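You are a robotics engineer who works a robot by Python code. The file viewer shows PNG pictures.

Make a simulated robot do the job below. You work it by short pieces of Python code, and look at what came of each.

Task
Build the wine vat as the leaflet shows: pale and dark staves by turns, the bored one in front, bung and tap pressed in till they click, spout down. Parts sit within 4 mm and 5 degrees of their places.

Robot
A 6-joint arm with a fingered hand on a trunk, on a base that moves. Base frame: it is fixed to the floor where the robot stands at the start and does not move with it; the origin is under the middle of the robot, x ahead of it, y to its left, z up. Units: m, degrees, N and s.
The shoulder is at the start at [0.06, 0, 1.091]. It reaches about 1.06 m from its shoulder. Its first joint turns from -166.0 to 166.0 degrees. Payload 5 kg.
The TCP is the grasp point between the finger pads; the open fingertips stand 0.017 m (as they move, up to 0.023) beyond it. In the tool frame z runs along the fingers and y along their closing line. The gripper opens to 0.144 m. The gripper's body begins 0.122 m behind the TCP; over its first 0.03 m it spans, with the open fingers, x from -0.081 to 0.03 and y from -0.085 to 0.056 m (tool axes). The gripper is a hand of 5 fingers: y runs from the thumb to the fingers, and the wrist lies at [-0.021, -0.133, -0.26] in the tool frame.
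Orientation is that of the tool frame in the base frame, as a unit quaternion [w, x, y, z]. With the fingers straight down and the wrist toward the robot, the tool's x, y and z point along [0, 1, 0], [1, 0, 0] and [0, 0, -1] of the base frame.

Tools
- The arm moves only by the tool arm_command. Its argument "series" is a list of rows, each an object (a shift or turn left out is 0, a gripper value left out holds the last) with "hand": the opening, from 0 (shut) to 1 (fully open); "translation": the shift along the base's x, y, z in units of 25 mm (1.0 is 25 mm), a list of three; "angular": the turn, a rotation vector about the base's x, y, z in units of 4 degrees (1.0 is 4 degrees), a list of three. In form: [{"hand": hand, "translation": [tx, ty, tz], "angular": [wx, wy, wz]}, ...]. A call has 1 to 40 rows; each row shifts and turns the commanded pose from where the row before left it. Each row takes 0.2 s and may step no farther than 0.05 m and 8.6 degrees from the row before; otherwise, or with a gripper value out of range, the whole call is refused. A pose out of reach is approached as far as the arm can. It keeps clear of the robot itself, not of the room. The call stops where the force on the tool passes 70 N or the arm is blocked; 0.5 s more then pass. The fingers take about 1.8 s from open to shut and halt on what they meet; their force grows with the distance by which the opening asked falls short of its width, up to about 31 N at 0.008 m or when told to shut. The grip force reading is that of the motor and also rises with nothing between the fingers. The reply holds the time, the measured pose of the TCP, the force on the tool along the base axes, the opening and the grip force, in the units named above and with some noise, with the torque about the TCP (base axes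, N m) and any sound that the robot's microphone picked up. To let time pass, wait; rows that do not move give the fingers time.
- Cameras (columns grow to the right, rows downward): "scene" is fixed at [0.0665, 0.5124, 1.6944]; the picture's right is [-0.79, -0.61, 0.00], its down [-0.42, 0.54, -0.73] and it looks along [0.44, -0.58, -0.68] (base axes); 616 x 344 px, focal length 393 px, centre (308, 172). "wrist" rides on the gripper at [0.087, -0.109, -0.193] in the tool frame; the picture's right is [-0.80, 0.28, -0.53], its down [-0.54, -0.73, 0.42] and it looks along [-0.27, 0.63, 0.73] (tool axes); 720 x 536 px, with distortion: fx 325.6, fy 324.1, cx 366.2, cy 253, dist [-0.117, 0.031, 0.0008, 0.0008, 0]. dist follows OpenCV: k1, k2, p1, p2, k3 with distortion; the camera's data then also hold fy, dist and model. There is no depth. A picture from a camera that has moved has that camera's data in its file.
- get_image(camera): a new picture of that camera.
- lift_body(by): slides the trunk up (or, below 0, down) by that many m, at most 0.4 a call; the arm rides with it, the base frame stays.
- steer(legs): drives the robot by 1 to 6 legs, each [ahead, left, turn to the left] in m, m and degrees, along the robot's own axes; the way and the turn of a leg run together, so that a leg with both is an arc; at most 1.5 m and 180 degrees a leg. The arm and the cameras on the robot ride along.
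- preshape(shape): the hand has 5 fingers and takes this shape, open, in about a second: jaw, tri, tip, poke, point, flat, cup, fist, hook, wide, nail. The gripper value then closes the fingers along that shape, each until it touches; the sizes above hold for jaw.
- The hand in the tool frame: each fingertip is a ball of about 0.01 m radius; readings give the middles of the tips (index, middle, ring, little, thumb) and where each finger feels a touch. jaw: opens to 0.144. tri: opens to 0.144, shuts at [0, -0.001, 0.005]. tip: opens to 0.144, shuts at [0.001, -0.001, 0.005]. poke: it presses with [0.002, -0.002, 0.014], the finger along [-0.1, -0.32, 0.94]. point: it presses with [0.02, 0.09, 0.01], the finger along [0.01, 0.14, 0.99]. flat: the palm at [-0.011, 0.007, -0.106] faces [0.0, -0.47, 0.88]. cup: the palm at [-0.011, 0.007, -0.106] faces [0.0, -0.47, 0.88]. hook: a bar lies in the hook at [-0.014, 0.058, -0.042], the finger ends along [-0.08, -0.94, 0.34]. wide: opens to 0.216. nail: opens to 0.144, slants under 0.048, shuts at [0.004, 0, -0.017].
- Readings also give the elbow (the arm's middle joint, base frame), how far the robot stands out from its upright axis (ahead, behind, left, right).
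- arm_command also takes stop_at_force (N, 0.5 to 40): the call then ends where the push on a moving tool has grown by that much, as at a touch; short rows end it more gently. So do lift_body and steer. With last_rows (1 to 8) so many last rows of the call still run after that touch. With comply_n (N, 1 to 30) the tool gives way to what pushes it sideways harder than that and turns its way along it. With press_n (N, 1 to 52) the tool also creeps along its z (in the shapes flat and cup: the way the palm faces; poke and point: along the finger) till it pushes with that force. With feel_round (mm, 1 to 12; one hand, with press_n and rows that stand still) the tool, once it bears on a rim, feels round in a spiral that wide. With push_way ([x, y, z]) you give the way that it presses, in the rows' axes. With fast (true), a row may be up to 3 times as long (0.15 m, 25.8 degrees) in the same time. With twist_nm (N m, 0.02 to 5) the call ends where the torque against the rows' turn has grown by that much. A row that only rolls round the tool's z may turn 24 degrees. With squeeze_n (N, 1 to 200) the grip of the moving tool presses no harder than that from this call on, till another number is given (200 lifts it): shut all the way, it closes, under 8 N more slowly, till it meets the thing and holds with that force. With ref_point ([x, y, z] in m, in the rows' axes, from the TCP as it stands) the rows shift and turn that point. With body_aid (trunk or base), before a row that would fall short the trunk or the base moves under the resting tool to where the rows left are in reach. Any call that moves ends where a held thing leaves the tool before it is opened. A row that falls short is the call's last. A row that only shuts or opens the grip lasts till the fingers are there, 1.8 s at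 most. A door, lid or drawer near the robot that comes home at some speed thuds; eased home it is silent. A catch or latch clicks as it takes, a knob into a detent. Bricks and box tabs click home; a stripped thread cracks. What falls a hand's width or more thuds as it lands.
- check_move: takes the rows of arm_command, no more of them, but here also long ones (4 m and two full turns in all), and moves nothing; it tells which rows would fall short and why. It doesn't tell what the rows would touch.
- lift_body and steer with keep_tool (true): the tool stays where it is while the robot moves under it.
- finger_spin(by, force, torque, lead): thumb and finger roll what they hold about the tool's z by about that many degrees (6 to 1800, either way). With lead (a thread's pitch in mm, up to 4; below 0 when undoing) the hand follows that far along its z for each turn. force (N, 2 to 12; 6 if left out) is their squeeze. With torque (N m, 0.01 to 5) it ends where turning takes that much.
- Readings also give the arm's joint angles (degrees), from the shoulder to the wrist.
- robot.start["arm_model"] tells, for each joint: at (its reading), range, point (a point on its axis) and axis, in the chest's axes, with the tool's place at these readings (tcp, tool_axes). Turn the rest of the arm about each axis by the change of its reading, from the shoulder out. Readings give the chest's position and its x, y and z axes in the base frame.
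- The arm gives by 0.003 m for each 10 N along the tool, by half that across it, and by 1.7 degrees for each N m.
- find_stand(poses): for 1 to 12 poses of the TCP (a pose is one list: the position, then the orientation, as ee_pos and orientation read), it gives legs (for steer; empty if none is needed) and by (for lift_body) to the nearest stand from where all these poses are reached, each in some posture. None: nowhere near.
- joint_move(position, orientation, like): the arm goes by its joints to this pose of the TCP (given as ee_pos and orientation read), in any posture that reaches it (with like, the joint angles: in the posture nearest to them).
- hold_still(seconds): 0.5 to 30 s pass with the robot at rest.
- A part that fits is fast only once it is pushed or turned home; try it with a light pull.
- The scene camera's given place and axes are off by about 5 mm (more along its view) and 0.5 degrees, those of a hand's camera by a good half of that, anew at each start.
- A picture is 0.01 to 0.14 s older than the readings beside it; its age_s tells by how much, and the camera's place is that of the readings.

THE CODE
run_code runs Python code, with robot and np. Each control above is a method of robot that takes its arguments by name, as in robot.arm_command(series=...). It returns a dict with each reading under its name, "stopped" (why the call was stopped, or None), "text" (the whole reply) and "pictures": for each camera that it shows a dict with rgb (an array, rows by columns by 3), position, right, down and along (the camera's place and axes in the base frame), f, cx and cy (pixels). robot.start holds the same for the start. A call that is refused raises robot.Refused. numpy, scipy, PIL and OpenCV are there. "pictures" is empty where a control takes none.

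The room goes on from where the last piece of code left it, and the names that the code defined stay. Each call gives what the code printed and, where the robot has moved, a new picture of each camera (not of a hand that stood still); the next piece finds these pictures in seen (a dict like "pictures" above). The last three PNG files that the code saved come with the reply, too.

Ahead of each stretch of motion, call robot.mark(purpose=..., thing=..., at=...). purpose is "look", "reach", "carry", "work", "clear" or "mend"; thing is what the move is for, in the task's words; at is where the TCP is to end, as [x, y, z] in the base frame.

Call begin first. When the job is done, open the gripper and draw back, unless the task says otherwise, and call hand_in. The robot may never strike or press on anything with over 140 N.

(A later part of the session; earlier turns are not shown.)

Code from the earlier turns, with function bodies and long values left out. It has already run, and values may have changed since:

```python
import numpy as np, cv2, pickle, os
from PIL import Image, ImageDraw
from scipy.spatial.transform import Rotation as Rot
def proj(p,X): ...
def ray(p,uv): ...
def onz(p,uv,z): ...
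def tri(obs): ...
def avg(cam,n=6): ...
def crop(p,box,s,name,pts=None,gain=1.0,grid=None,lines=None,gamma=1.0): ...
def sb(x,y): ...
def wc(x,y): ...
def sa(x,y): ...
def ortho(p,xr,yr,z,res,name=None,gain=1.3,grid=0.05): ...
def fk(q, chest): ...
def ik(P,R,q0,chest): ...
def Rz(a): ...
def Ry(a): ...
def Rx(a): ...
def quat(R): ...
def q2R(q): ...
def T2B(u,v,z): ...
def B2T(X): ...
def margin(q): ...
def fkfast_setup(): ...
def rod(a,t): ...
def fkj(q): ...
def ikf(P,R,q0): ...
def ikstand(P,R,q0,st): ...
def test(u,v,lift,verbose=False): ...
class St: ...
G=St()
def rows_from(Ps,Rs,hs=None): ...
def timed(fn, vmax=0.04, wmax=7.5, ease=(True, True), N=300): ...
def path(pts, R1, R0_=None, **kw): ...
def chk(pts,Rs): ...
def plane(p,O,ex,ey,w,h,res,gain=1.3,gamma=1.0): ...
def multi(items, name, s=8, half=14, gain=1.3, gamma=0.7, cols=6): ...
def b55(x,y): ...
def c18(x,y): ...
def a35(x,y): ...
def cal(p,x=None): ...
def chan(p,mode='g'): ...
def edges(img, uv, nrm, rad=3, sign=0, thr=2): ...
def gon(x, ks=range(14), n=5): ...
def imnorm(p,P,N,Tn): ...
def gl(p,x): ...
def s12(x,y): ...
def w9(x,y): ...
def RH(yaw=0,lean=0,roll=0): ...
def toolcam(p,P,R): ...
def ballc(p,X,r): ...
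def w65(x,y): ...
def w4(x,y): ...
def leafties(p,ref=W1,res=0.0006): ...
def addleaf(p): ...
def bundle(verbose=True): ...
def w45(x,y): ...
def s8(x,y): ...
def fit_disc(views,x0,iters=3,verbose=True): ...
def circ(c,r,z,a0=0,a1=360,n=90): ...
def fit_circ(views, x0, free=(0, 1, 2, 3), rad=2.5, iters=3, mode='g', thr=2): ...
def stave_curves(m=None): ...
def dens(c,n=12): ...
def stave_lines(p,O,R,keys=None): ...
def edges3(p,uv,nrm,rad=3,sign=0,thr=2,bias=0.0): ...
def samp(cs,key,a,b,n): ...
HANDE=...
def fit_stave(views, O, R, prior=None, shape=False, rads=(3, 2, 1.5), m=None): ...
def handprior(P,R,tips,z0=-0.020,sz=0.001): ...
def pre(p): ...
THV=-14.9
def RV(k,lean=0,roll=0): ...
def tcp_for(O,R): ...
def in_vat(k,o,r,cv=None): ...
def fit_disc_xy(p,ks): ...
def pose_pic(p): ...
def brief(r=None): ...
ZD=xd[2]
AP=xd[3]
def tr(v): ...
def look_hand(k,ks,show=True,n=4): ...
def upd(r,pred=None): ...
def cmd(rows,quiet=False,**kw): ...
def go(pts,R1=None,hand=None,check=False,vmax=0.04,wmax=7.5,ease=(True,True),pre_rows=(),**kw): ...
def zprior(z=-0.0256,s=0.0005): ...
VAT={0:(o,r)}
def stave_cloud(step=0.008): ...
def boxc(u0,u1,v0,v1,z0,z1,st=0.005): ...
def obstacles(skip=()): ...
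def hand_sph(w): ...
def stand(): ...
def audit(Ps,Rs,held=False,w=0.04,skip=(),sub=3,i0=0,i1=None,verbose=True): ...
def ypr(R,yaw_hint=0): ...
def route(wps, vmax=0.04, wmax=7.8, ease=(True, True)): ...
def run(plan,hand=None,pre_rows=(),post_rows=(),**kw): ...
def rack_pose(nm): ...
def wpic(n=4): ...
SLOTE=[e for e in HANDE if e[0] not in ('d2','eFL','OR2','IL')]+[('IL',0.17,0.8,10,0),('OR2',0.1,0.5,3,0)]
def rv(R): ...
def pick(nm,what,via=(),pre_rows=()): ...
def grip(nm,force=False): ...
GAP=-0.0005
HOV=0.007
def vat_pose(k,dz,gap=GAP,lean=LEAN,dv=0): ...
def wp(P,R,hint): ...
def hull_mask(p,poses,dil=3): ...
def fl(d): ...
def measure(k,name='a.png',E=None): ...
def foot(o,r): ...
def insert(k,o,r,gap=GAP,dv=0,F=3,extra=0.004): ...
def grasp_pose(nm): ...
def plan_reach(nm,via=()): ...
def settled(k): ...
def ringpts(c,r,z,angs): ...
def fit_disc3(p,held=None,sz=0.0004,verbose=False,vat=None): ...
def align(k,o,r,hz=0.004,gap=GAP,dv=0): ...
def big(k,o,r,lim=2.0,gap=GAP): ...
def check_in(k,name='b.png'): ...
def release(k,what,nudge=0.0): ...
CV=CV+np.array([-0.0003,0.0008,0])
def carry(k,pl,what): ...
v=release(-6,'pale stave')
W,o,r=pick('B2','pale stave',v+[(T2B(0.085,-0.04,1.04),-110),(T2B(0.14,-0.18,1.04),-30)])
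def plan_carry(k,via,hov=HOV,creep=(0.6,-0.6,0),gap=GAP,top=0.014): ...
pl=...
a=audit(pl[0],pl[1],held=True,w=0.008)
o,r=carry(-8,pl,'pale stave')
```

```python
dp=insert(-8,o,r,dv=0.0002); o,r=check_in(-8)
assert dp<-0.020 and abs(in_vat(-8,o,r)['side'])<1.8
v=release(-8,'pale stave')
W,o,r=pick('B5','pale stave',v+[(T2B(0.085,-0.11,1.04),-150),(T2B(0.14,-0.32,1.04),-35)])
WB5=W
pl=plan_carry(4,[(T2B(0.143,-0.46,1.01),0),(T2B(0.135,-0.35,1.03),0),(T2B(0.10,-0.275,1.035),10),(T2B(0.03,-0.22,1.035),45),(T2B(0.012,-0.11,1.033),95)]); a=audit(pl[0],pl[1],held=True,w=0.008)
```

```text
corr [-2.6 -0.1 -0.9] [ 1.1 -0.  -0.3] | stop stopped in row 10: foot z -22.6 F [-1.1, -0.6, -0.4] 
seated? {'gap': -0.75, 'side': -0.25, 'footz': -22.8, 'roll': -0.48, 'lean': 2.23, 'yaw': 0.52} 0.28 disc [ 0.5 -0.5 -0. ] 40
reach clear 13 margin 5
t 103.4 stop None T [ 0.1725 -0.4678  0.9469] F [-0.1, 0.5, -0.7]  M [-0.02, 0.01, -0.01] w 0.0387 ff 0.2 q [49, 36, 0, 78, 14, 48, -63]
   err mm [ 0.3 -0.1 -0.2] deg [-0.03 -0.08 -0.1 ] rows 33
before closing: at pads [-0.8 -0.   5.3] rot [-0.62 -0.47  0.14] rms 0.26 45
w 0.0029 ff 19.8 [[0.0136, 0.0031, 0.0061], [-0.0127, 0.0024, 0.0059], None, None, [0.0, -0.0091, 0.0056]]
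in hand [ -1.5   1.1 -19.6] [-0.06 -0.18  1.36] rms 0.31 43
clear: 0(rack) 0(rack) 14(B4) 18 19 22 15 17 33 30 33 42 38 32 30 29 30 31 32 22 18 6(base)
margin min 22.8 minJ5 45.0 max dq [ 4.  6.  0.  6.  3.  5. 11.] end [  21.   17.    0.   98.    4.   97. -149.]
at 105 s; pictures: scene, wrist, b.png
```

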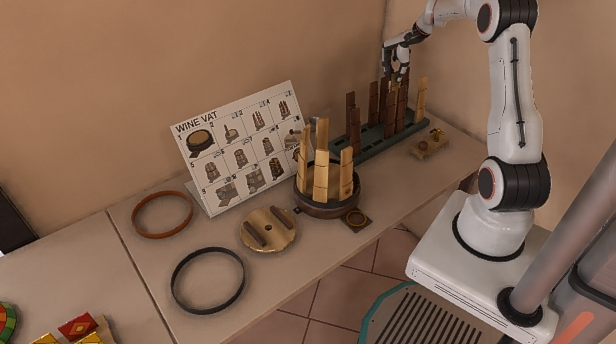

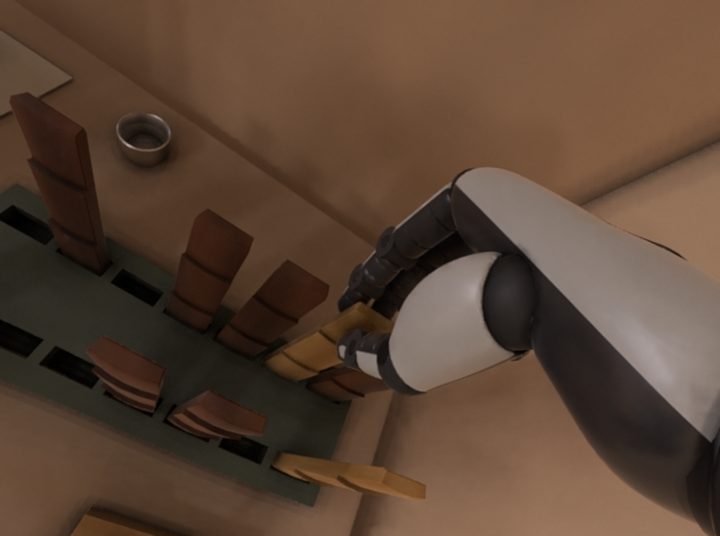

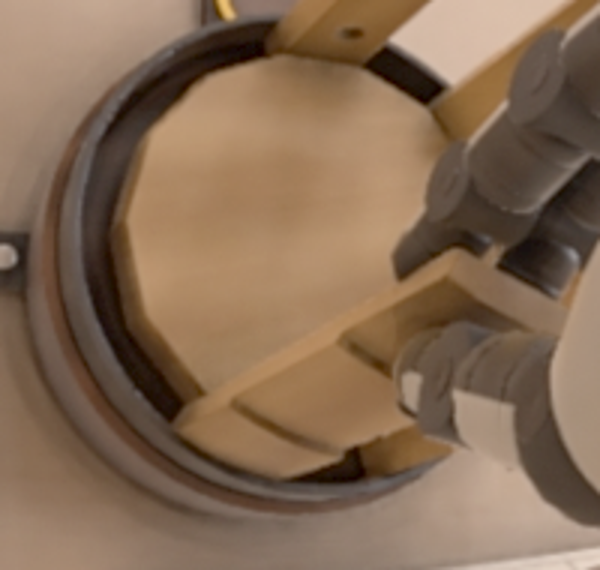

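```python
pl=plan_carry(4,[(T2B(0.143,-0.46,1.01),0),(T2B(0.137,-0.35,1.03),0),(T2B(0.10,-0.272,1.035),10),(T2B(0.03,-0.22,1.035),45),(T2B(0.012,-0.11,1.033),95)],creep=(0.5,0,0)); a=audit(pl[0],pl[1],held=True,w=0.008,verbose=False)
assert min(x[0] for x in a[3:-1])>0.012
o,r=carry(4,pl,'pale stave'); G.Whov[4]=G.W
```

```text
t 110.8 stop None T [ 0.0124 -0.0724  1.0174] F [-0.2, -0.2, -0.5]  M [0.0, 0.0, -0.02] w 0.0032 ff 20.2 q [21, 16, 0, 99, 4, 97, -149]
   err mm [-0.4 -0.   0.9] deg [ 0.01  0.01 -0.1 ] rows 22
in hand [ -5.3   2.2 -19.5] [1.13 1.84 0.95] rms 0.51 58 | disc [ 0.  -1.4 -0.2] 0.22 27
{'gap': -0.5, 'side': 4.21, 'footz': 8.3, 'roll': 2.04, 'lean': 3.0, 'yaw': 0.28}
at 111 s; pictures: scene, wrist, a.png
```

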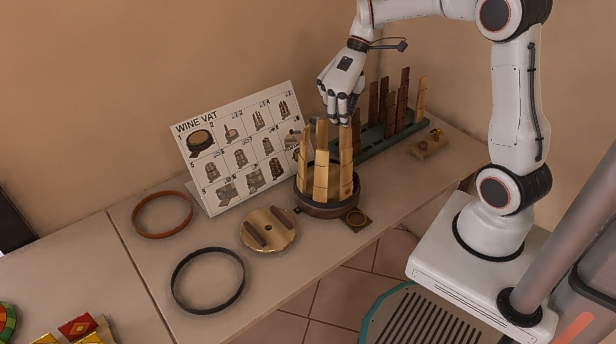

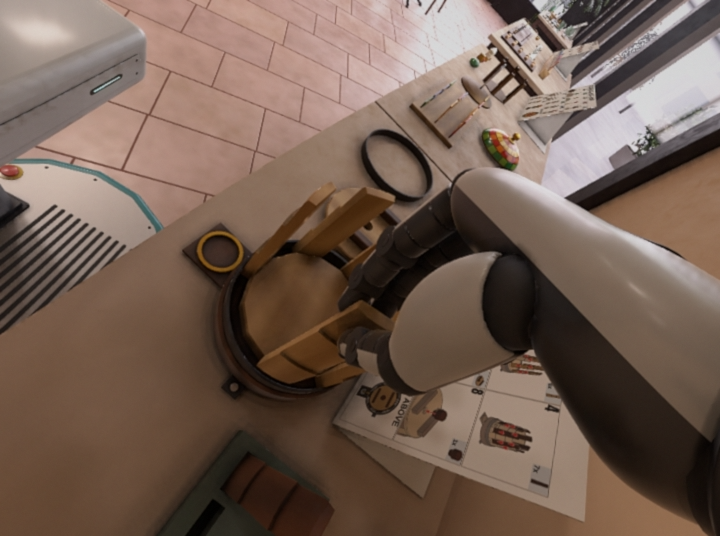

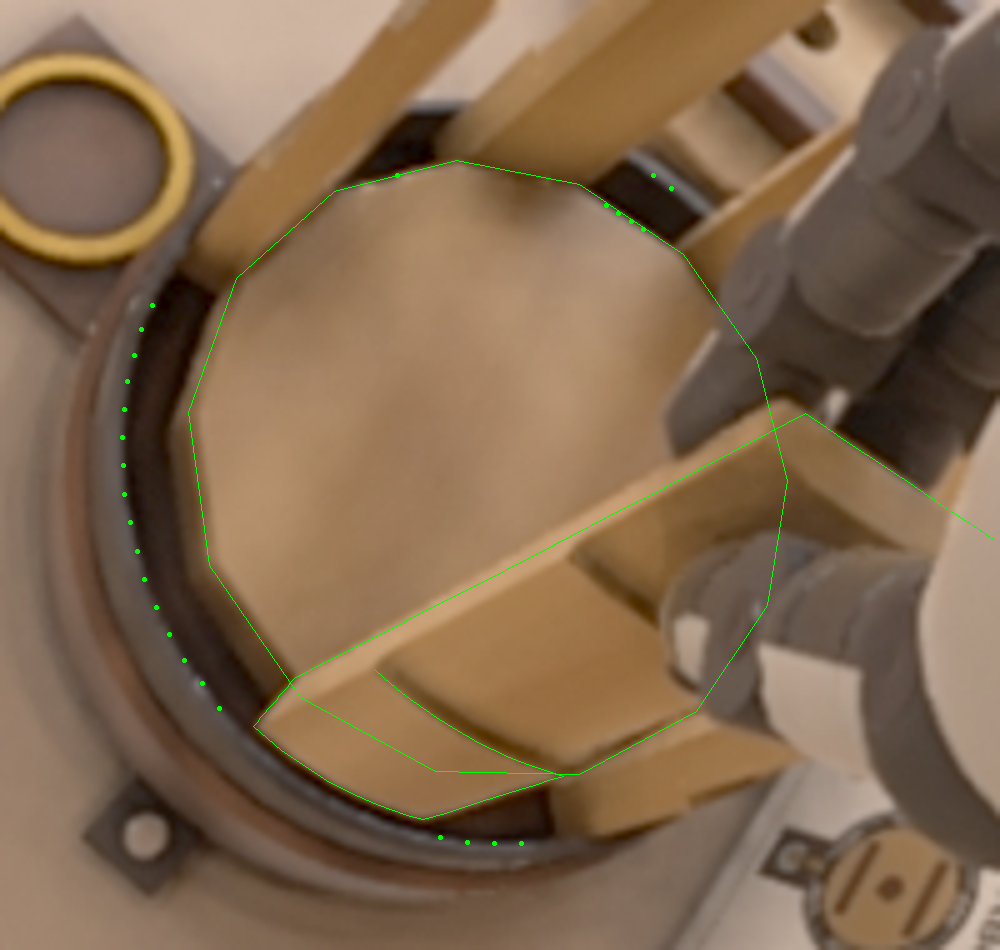

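```python
def handprior(P,R,tips,z0=-0.020,sz=0.001,x0=None):
    tips=np.array(tips)
    def pr(o,r):
        ot=R.T@(o-P); rt=R.T@r
        d=(tips[:2]-ot)@rt[:,1]
        return np.r_[(d.mean()-0.0072)/0.001,(d[0]-d[1])/0.0007,(ot[2]-z0)/sz,[((ot+rt[:,2]*0.025)[0]-x0)/0.0006]*6 if x0 is not None else []]
    return pr
def fit_held(W,E):
    best=None
    for dp_,dr_ in ((0,0),(0.8,0.8),(0.8,-0.8),(1.6,0)):
        M=Rot.from_rotvec(np.radians([dp_,dr_,0])).as_matrix(); piv=np.array([0,0,0.005])
        o,r,_,rms,n=fit_stave([(W,E,1)],G.P+G.R@(piv+M@(G.Ot-piv)),G.R@M@G.Rt,prior=handprior(G.P,G.R,G.r['fingertips'],z0=G.Ot[2],sz=0.0005,x0=G.x0),rads=(2.2,1.6,1.3))
        sc=rms-0.012*n
        if best is None or sc<best[0]: best=(sc,o,r,rms,n)
    return best[1:]
def measure(k,name='a.png',E=None):
    W=wpic(5); o,r,rms,n=fit_held(W,E or HANDE)
    G.Ot=G.R.T@(o-G.P); G.Rt=G.R.T@r
    dx,rms2,n2,e=fit_disc3(W,(o,r)); print('in hand',(G.Ot*1e3).round(1),rv(G.Rt),'rms',round(rms,2),n,'| disc',(dx[:3]*1e3).round(1),round(rms2,2),n2)
    print(fl(in_vat(k,o-dx[:3],r)))
    x=np.array([CV[0],CV[1],ZD,AP,THV])+dx
    crop(W,(205,220,405,410),4,name,gain=1.3,gamma=0.6,lines=stave_lines(W,o,r,('d2','eFL','IL','topI','u2','OR2'))+gl(cal(W),x),pts=e)
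    G.W=W; G.dx=dx[:3]; return o-dx[:3],r
def check_in(k,name='b.png'):
    W=wpic(4); o,r,rms,n=fit_held(W,SLOTE)
    dx,rms2,n2,e=fit_disc3(W,(o,r)); print('seated?',fl(in_vat(k,o-dx[:3],r)),round(rms,2),'disc',(dx[:3]*1e3).round(1),n2)
    if name: crop(W,(205,220,405,410),3,name,gain=1.3,gamma=0.6)
    return o-dx[:3],r
_grip=grip
def grip(nm,force=False):
    out=_grip(nm,force); G.x0=(G.Ot+G.Rt[:,2]*0.025)[0]; return out
G.Ot=np.array([-0.0015,0.0011,-0.0196]); G.Rt=Rot.from_rotvec(np.radians([0.5,0.3,1.36])).as_matrix(); G.x0=-0.0015
o,r=measure(4)
```

```text
in hand [ -1.8   2.4 -19.6] [1.19 0.59 1.95] rms 0.21 65 | disc [ 0.1 -1.4 -0.2] 0.23 27
{'gap': -0.48, 'side': 3.22, 'footz': 8.2, 'roll': 0.77, 'lean': 3.05, 'yaw': -0.69}
at 111 s; pictures: a.png
```

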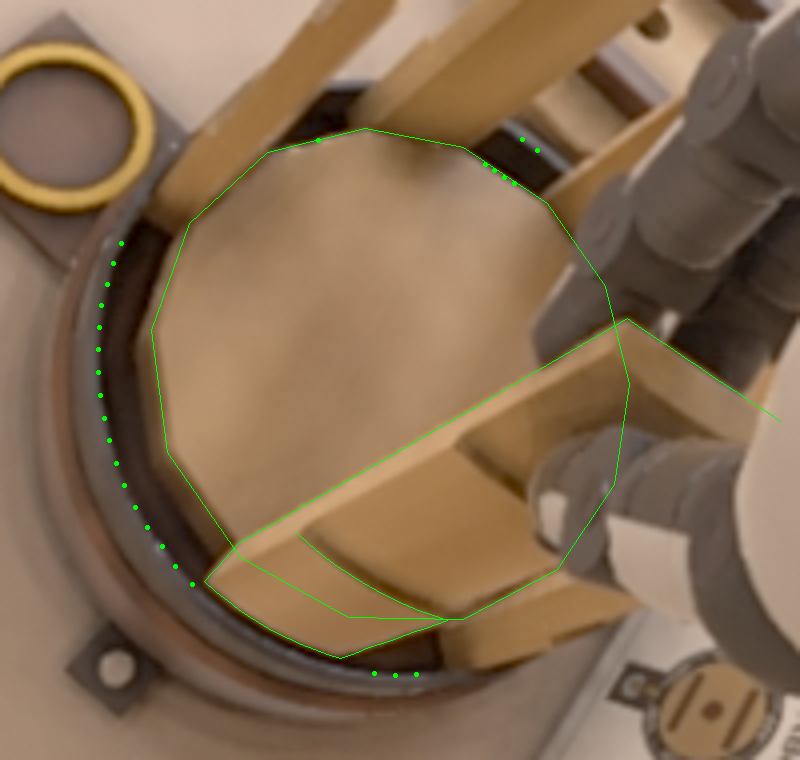

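```python
dp=insert(4,o,r,dv=0.0); o,r=check_in(4)
assert dp<-0.020 and abs(in_vat(4,o,r)['side'])<1.8
v=release(4,'pale stave')
W,o,r=pick('F6','pale stave',v+[(T2B(0.03,-0.16,1.04),80),(T2B(0.07,-0.36,1.04),20)])
WF6=W
cr=(0.7,-0.4*G.x0/0.001,0)
pl=plan_carry(2,[(T2B(0.06,-0.515,1.01),0),(T2B(0.03,-0.44,1.04),3),(T2B(-0.02,-0.2,1.04),35),(T2B(-0.05,-0.09,1.033),50)],creep=cr); a=audit(pl[0],pl[1],held=True,w=0.008)
```

```text
corr [-2.5 -0.6 -0.9] [ 0.7 -0.8  0.7] | stop stopped in row 11: foot z -22.4 F [0.7, -0.1, 0.3] 
seated? {'gap': -0.88, 'side': 0.96, 'footz': -22.7, 'roll': -0.07, 'lean': 2.03, 'yaw': 0.03} 0.33 disc [ 0.4 -0.6 -0.1] 25
reach clear 13 margin 20
t 120.3 stop None T [ 0.0867 -0.5235  0.9469] F [-0.4, -0.2, 0.0]  M [0.0, 0.01, 0.01] w 0.0396 ff 0.0 q [58, 31, 0, 86, 19, 50, -77]
   err mm [-0.6  0.1 -0.2] deg [ 0.01 -0.07 -0.  ] rows 20
before closing: at pads [-1.2  1.   5.3] rot [-0.83 -0.47  0.96] rms 0.28 48
w 0.0065 ff 20.5 [[0.0119, 0.0028, 0.0045], [-0.0127, 0.0033, 0.0051], None, None, [-0.0004, -0.0078, 0.0042]]
in hand [ -1.2   2.6 -19.7] [-0.01 -0.86 -1.  ] rms 0.28 46
clear: 0(rack) 0(rack) 25 30 28 25 25 36 61 70 80 79 52 33 22 18 6(base)
margin min 16.6 minJ5 51.0 max dq [5. 6. 0. 6. 2. 3. 4.] end [ 21. -11.   0. 130.  27.  55. -96.]
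at 122 s; pictures: scene, wrist, b.png
```

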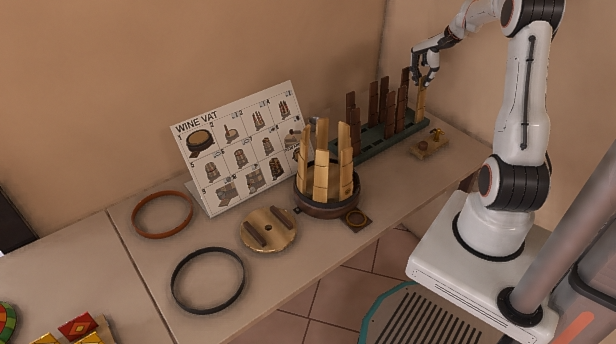

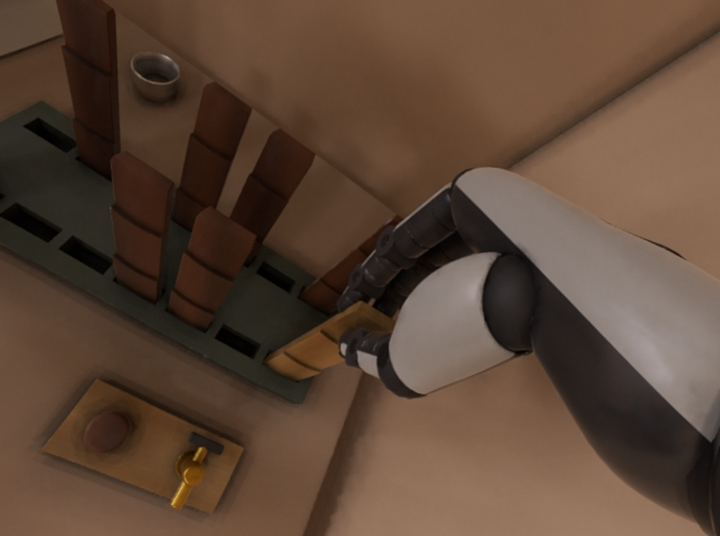

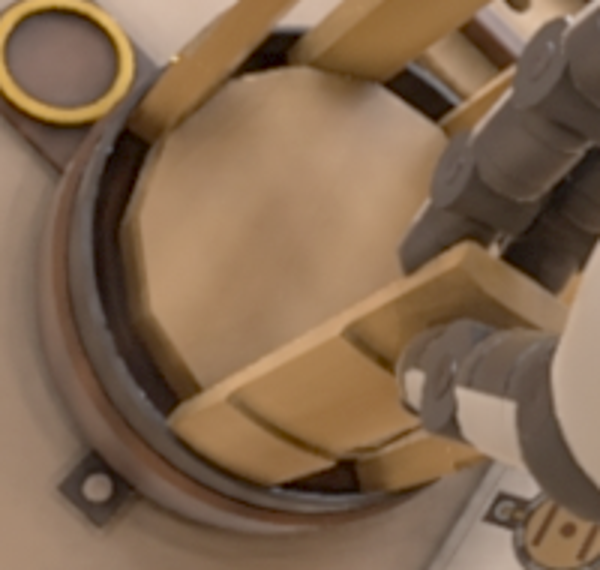

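```python
pl=plan_carry(2,[(T2B(0.06,-0.515,1.01),0),(T2B(0.03,-0.44,1.04),3),(T2B(-0.02,-0.2,1.04),35),(T2B(-0.05,-0.09,1.033),50)],creep=(0.7,0.3,0))
o,r=carry(2,pl,'pale stave'); G.Whov[2]=G.W
```

```text
t 127.1 stop None T [-0.0492 -0.0582  1.0168] F [-0.6, -0.8, -1.0]  M [0.04, 0.01, 0.03] w 0.0065 ff 20.6 q [21, -11, 0, 130, 26, 56, -96]
   err mm [ 0.5 -0.7  0.3] deg [-0.03 -0.07 -0.03] rows 17
in hand [ -1.3   3.  -19.7] [ 0.58 -0.7  -0.95] rms 0.29 65 | disc [-1.4 -0.7 -0.1] 0.31 24
{'gap': -3.01, 'side': -2.02, 'footz': 7.4, 'roll': -0.21, 'lean': 2.16, 'yaw': -0.08}
at 127 s; pictures: scene, wrist, a.png
```

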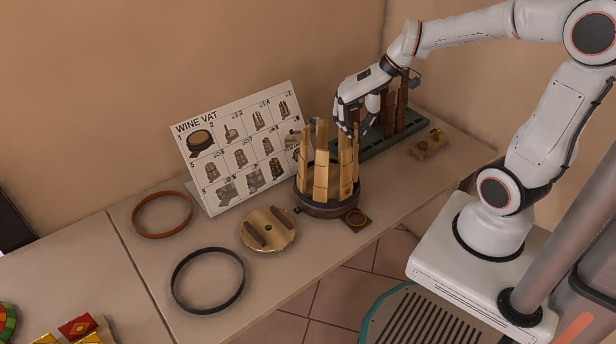

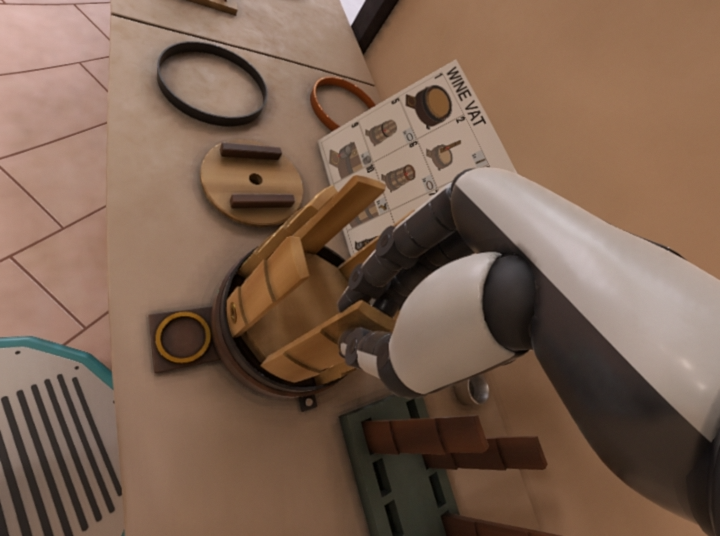

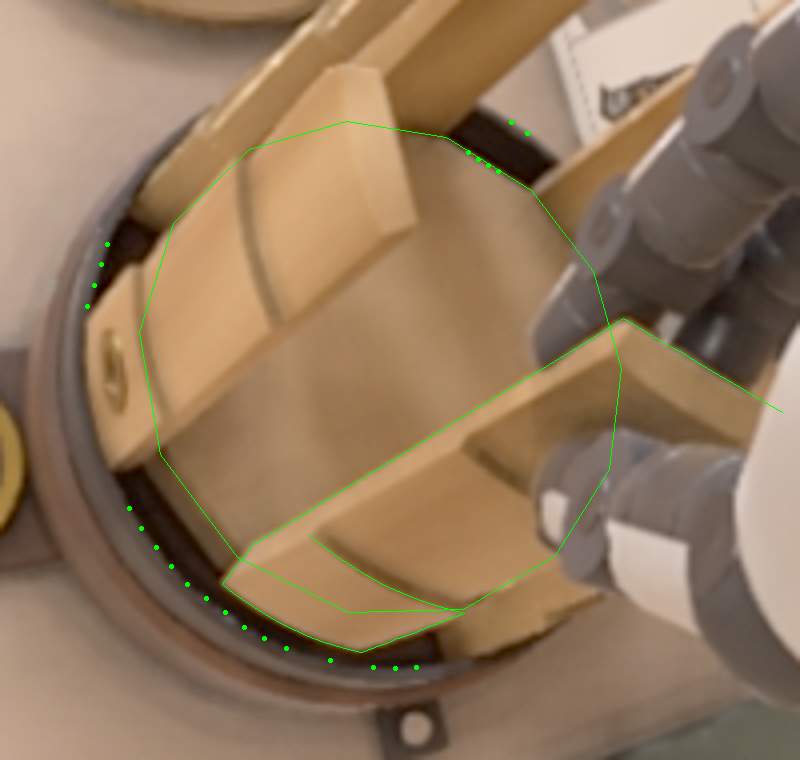

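```python
dp=insert(2,o,r,dv=0.0); o,r=check_in(2)
W=wpic(5); dx,_,_,_=fit_disc3(W,(o,r)); Wc=dict(W); Wc['position']=W['position']-dx[:3]
S10=avg('scene',6)
crop(W,(195,165,405,410),5.5,'a.png',gain=1.3,gamma=0.7,lines=[l for k in VAT for l in stave_lines(Wc,*VAT[k],keys=('topI','eTL','eTR','u0')+(('u1','u2','IR','OL2','OR2') if k==0 else ('OR1','OR2') if k==4 else ()))])
crop(S10,(285,105,375,225),9,'b.png',gain=1.3,gamma=0.7,lines=[l for k in VAT for l in stave_lines(S10,*VAT[k],keys=('topI','eTL','eTR')+(('IL','IR','u1','u2') if k==-2 else ('OL1','OL2','OL0') if k==-4 else ()))])
```

```text
corr [-2.5  2.  -1. ] [0. 0. 0.] | stop stopped in row 11: foot z -23.7 F [0.8, -0.1, 0.3] 
seated? {'gap': -0.76, 'side': -0.96, 'footz': -23.8, 'roll': -0.39, 'lean': 1.8, 'yaw': -0.38} 0.3 disc [-0.3 -0.4 -0. ] 14
at 130 s; pictures: scene, wrist, a.png, b.png
```

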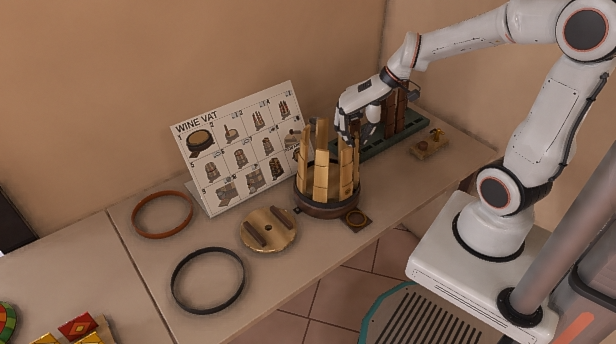

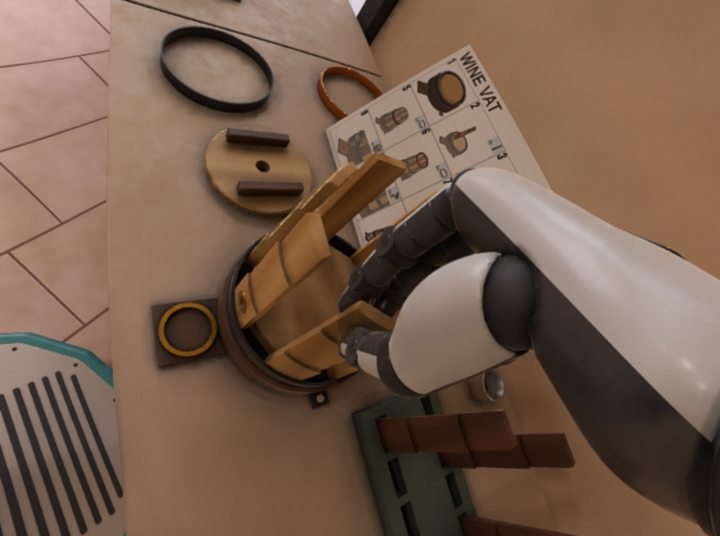

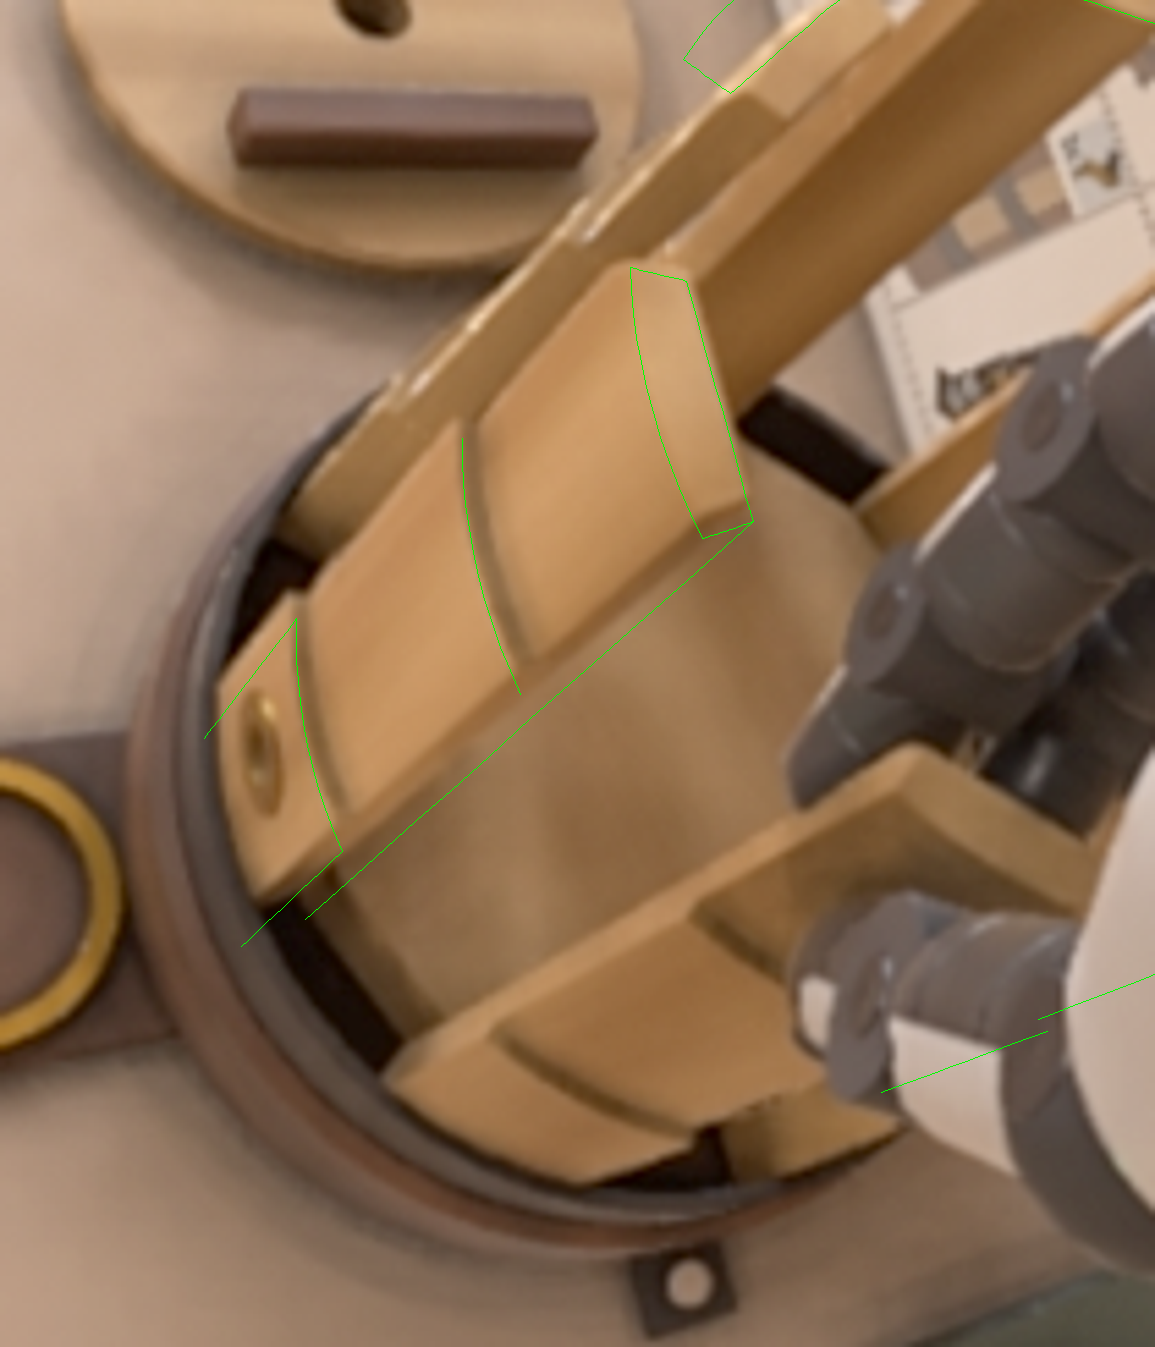

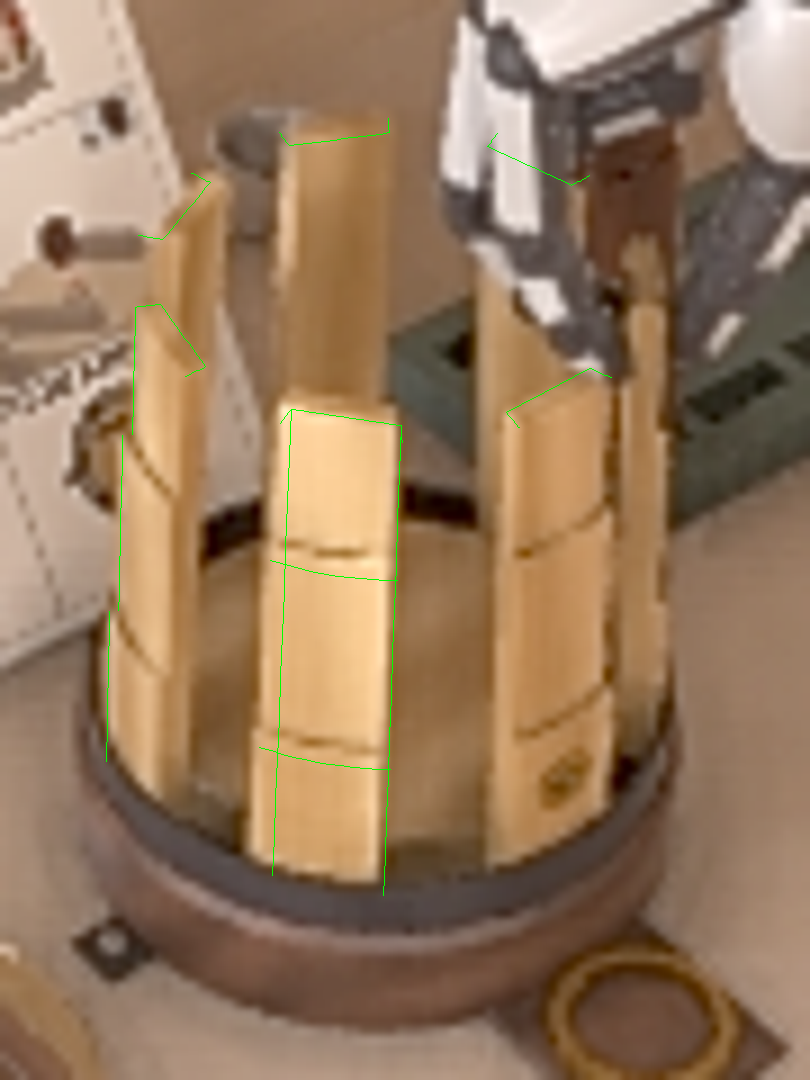

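```python
def piv_pose(k,lean,dv=0,gap=-0.0015): return vat_pose(k,-0.0245,gap=gap,lean=lean,dv=dv)
Wk={}
for k in (-6,-8,4,2):
    w=G.Whov[k]; P,R=pose_pic(w)
    d=fit_disc3(w,(P+R@G.Ot,R@G.Rt),vat={j:VAT[j] for j in list(VAT)[:{-6:3,-8:4,4:5,2:6}[k]]})[0]; wc_=dict(w); wc_['position']=w['position']-d[:3]; Wk[k]=wc_
def two(p,ks,box,s,name):
    crop(p,box,s,name,gain=1.3,gamma=0.7)
    im=Image.open(name); d=ImageDraw.Draw(im)
    for lean,col in ((2.05,(0,255,0)),(4.9,(0,200,255))):
        for k in ks:
            for L in stave_lines(p,*piv_pose(k,lean),keys=('topI','eTL','eTR','u0')): d.line([((u+.5-box[0])*s,(v+.5-box[1])*s) for u,v in L],fill=col)
    im.save(name)
two(Wc,[0,-2,-4],(290,135,430,275),7,'a.png')
two(S10,list(VAT),(290,110,365,160),14,'b.png')
two(Wk[4],[0,-2,-4],(290,160,430,260),7,'c.png')
```

```text
at 130 s; pictures: a.png, b.png, c.png
```

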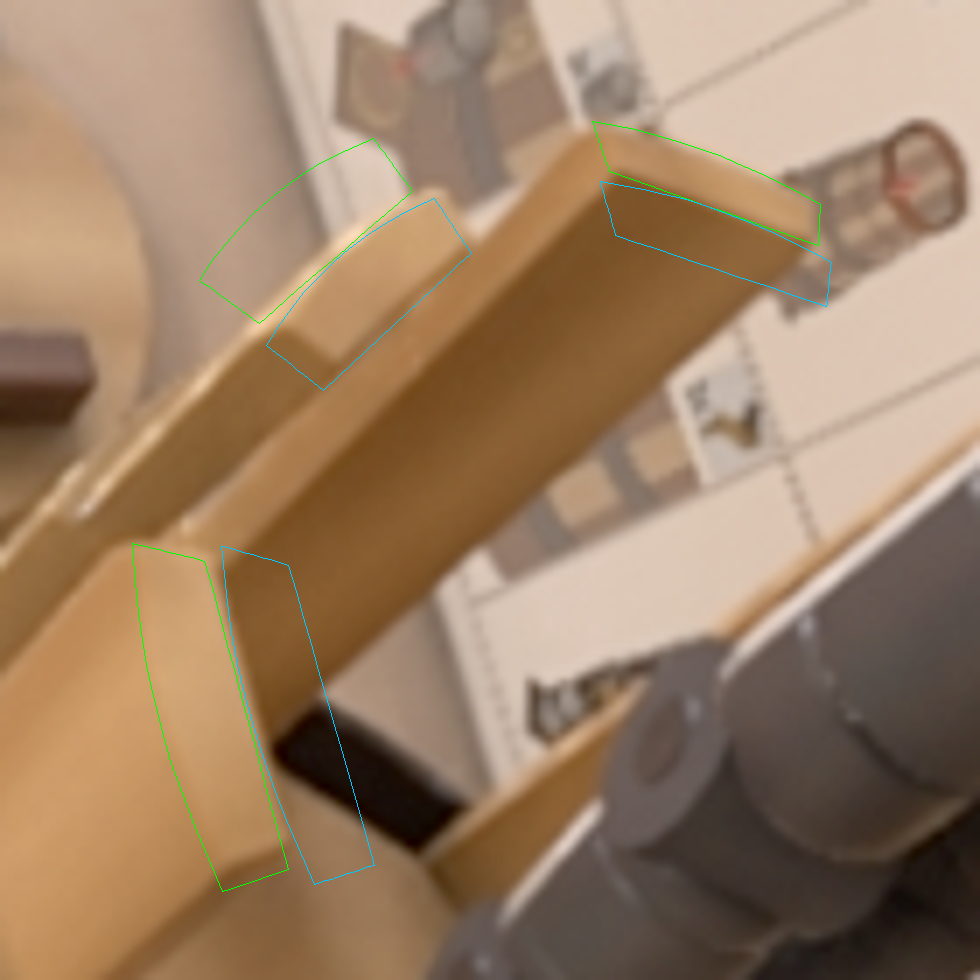

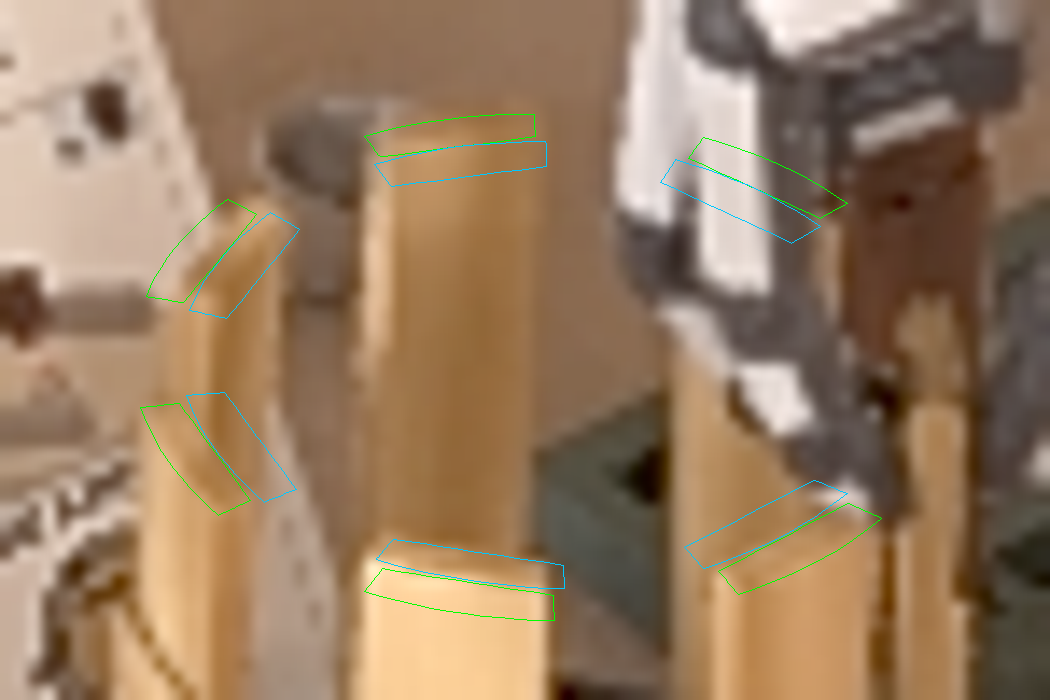

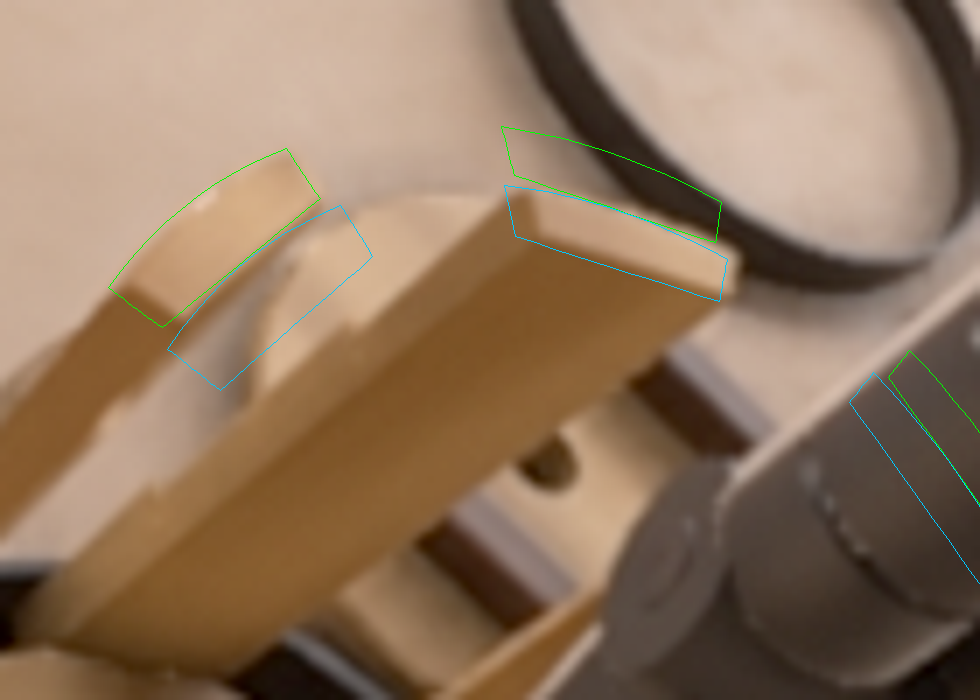

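```python
def release(k,what,out=0.0015,hand=0.27):
    VAT[k]=settled(k)
    robot.mark(purpose='clear',thing=what,at=(G.P-G.R[:,2]*0.04).tolist())
    cmd([{'translation':tr(Rz(THV+k*360/14)@np.array([-out,0,-0.0003]))},{'hand':hand}],quiet=True)
    return [(G.P-G.R[:,2]*0.042,)+tuple(ypr(G.R,G.yaw))]
VAT[-2]=piv_pose(-2,4.6,dv=0.0015); VAT[-6]=piv_pose(-6,4.4)
v=release(2,'pale stave')
def VP(rad,ang,z): return CV+np.array([rad*np.cos(np.radians(THV+ang)),rad*np.sin(np.radians(THV+ang)),z])
pl=route(v+[(VP(0.0,0,1.045),26,0,0)]); audit(pl[0],pl[1])
run(pl)
r_=upd(robot.preshape(shape='tip'),(G.P,G.R)); print(r_['fingertips'])
W11=wpic(5); S11=avg('scene',6)
two(W11,list(VAT),(180,130,480,430),4,'a.png')
two(S11,list(VAT),(290,110,365,160),12,'b.png')
```

```text
clear: 15 15 18 21 25 35 38
margin min 14.6 minJ5 35.0 max dq [ 4.  2.  0.  2.  5.  7. 15.] end [  6. -12.   0. 128.  11.  35. -40.]
t 133.5 stop None T [-0.0016 -0.0001  1.0445] F [-0.9, 0.1, -1.1]  M [-0.04, -0.02, -0.01] w 0.0386 ff 0.2 q [6, -12, 0, 127, 12, 35, -41]
   err mm [ 0.1 -0.1 -0.5] deg [-0.07 -0.01  0.06] rows 7
[[0.0007, 0.0812, 0.0037], [-0.0124, -0.0062, -0.0621], [-0.0353, -0.0096, -0.079], [-0.0516, -0.0125, -0.0874], [0.0001, -0.0808, 0.0023]]
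at 134 s; pictures: scene, wrist, a.png, b.png
```

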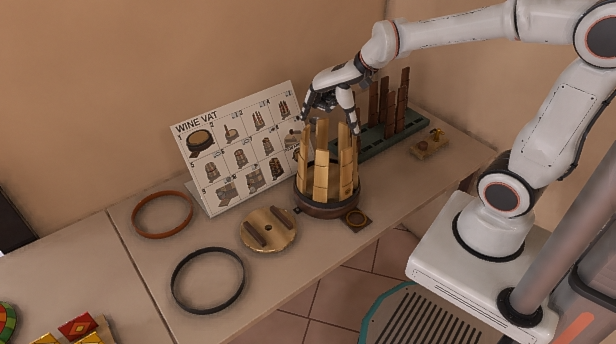

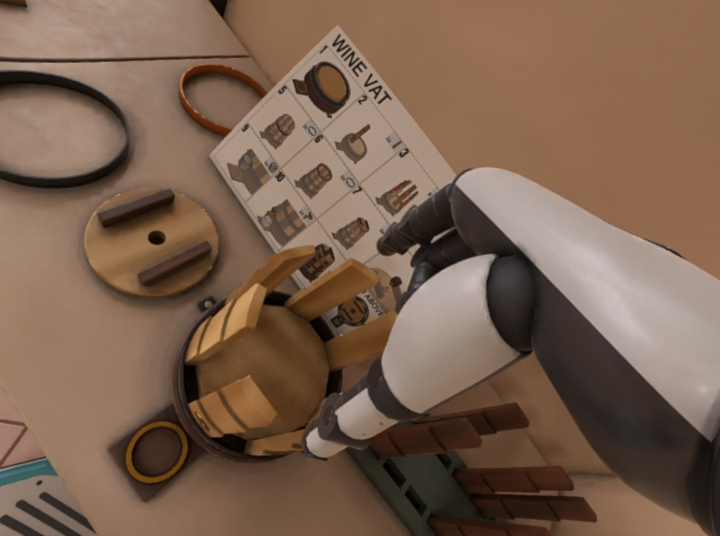

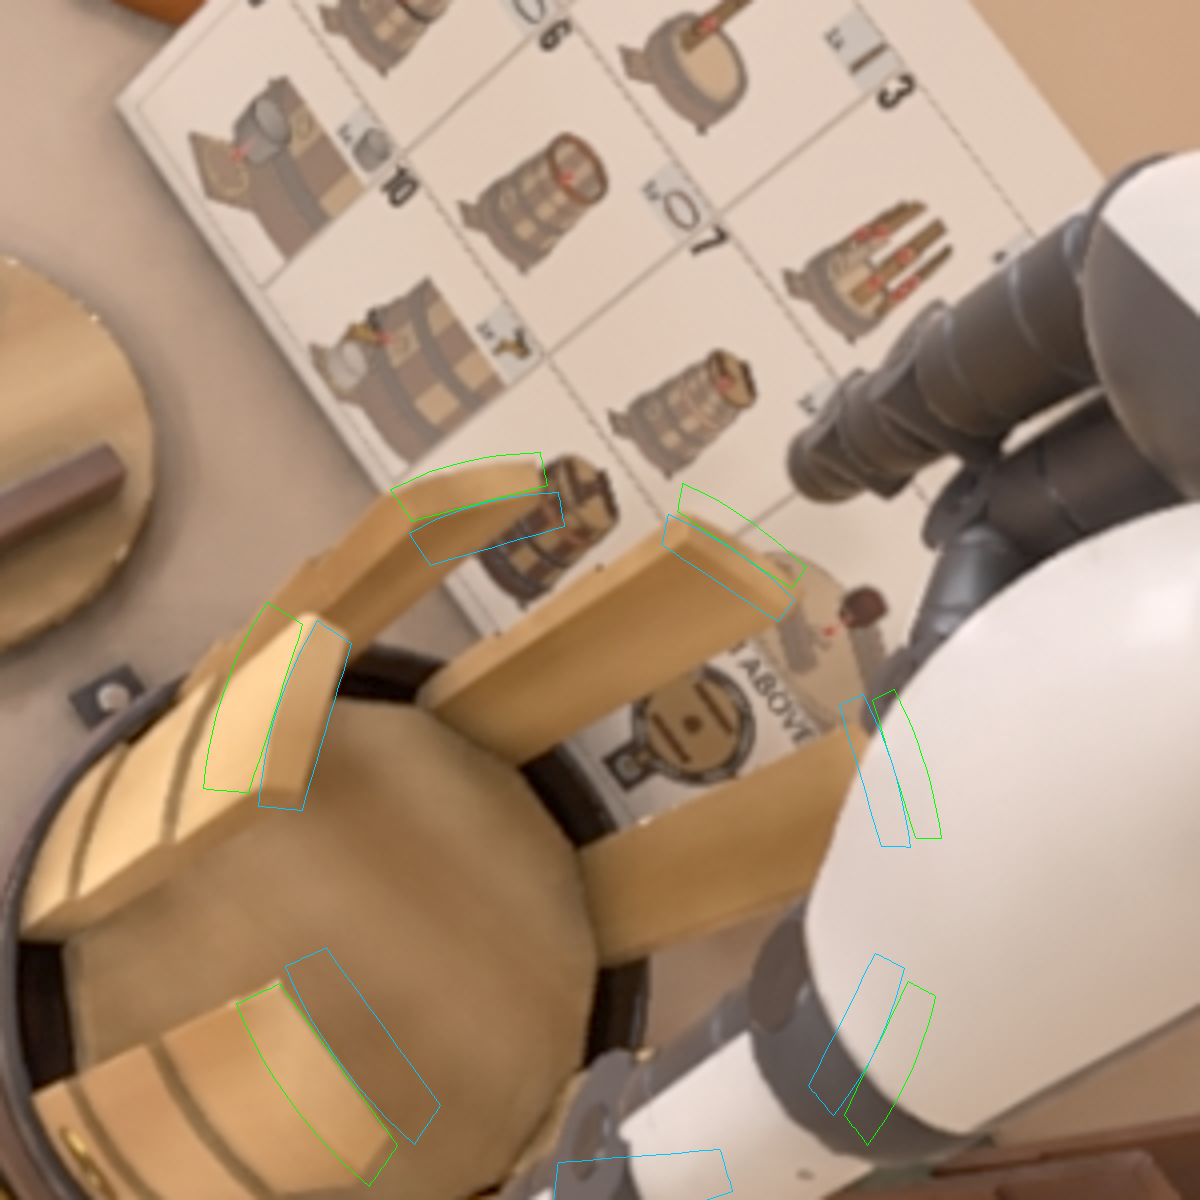

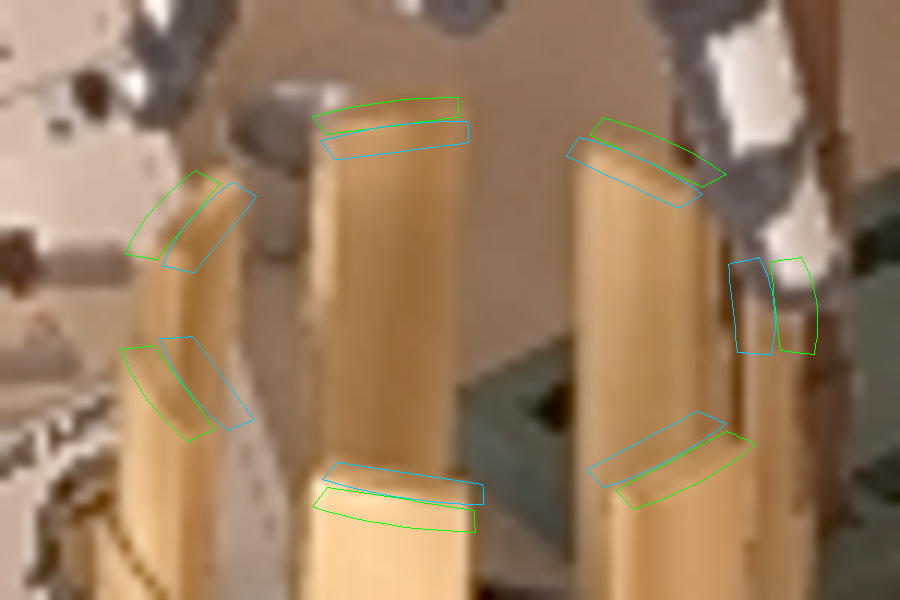

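```python
VAT[4]=piv_pose(4,4.5); VAT[2]=piv_pose(2,4.5)
def push_pose(k,rad):
    # TCP such that the leading fingertip's surface is at this radius on the stave's middle line
    n=-Rz(THV+k*360/14)[:,0]; t=np.cross([0,0,1],n)
    c=[G.R@np.array([0,0.012,0]),G.R@np.array([0,-0.014,0])]; c.sort(key=lambda a:-a@n)
    lead=c[0]; lat=lead@t*(1.0 if (c[0]-c[1])@n>0.009 else 0.5)
    return CV+n*(rad-0.0098-lead@n)-t*lat+np.array([0,0,1.002])
Pa=push_pose(-2,0.060)
robot.mark(purpose='mend',thing='pale stave leaning inward',at=push_pose(-2,0.083).tolist())
cmd([{'hand':0.0}],quiet=True,squeeze_n=8); print(G.r['fingertips'])
go([Pa+np.array([0,0,0.018])+(G.P-Pa)*np.array([0.3,0.3,0]),Pa],vmax=0.025)
Pb=push_pose(-2,0.083); d=(Pb-G.P)/7
cmd([{'translation':tr(d)}]*7+[{}],stop_at_force=2.5)
W12=wpic(4); S12=avg('scene',4)
two(W12,[0,-2,-4],(200,150,400,380),4.5,'a.png')
two(S12,[0,-2,-4],(290,110,365,200),9,'b.png')
```

```text
[[0.0031, 0.0038, 0.0049], [-0.0134, -0.0065, -0.0673], [-0.0353, -0.0096, -0.079], [-0.0516, -0.0125, -0.0874], [-0.0002, -0.0123, 0.0053]]
t 141.1 stop None T [-0.0259  0.0412  1.0018] F [0.9, 0.5, 0.7]  M [-0.01, 0.03, -0.01] w 0.0002 ff 8.1 q [-2, -12, 0, 133, 9, 25, -28]
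   err mm [-0.1  0.  -0.2] deg [-0.03 -0.05  0.02] rows 5
t 142.9 stop None T [-0.0394  0.0595  1.0017] F [1.3, -1.5, 0.9]  M [-0.01, 0.01, 0.0] w 0.0002 ff 8.4 q [-6, -13, 0, 134, 3, 25, -20]
   err mm [ 0.6  0.  -0.3] deg [-0.01 -0.05  0.  ] rows 8
at 143 s; pictures: scene, wrist, a.png, b.png
```

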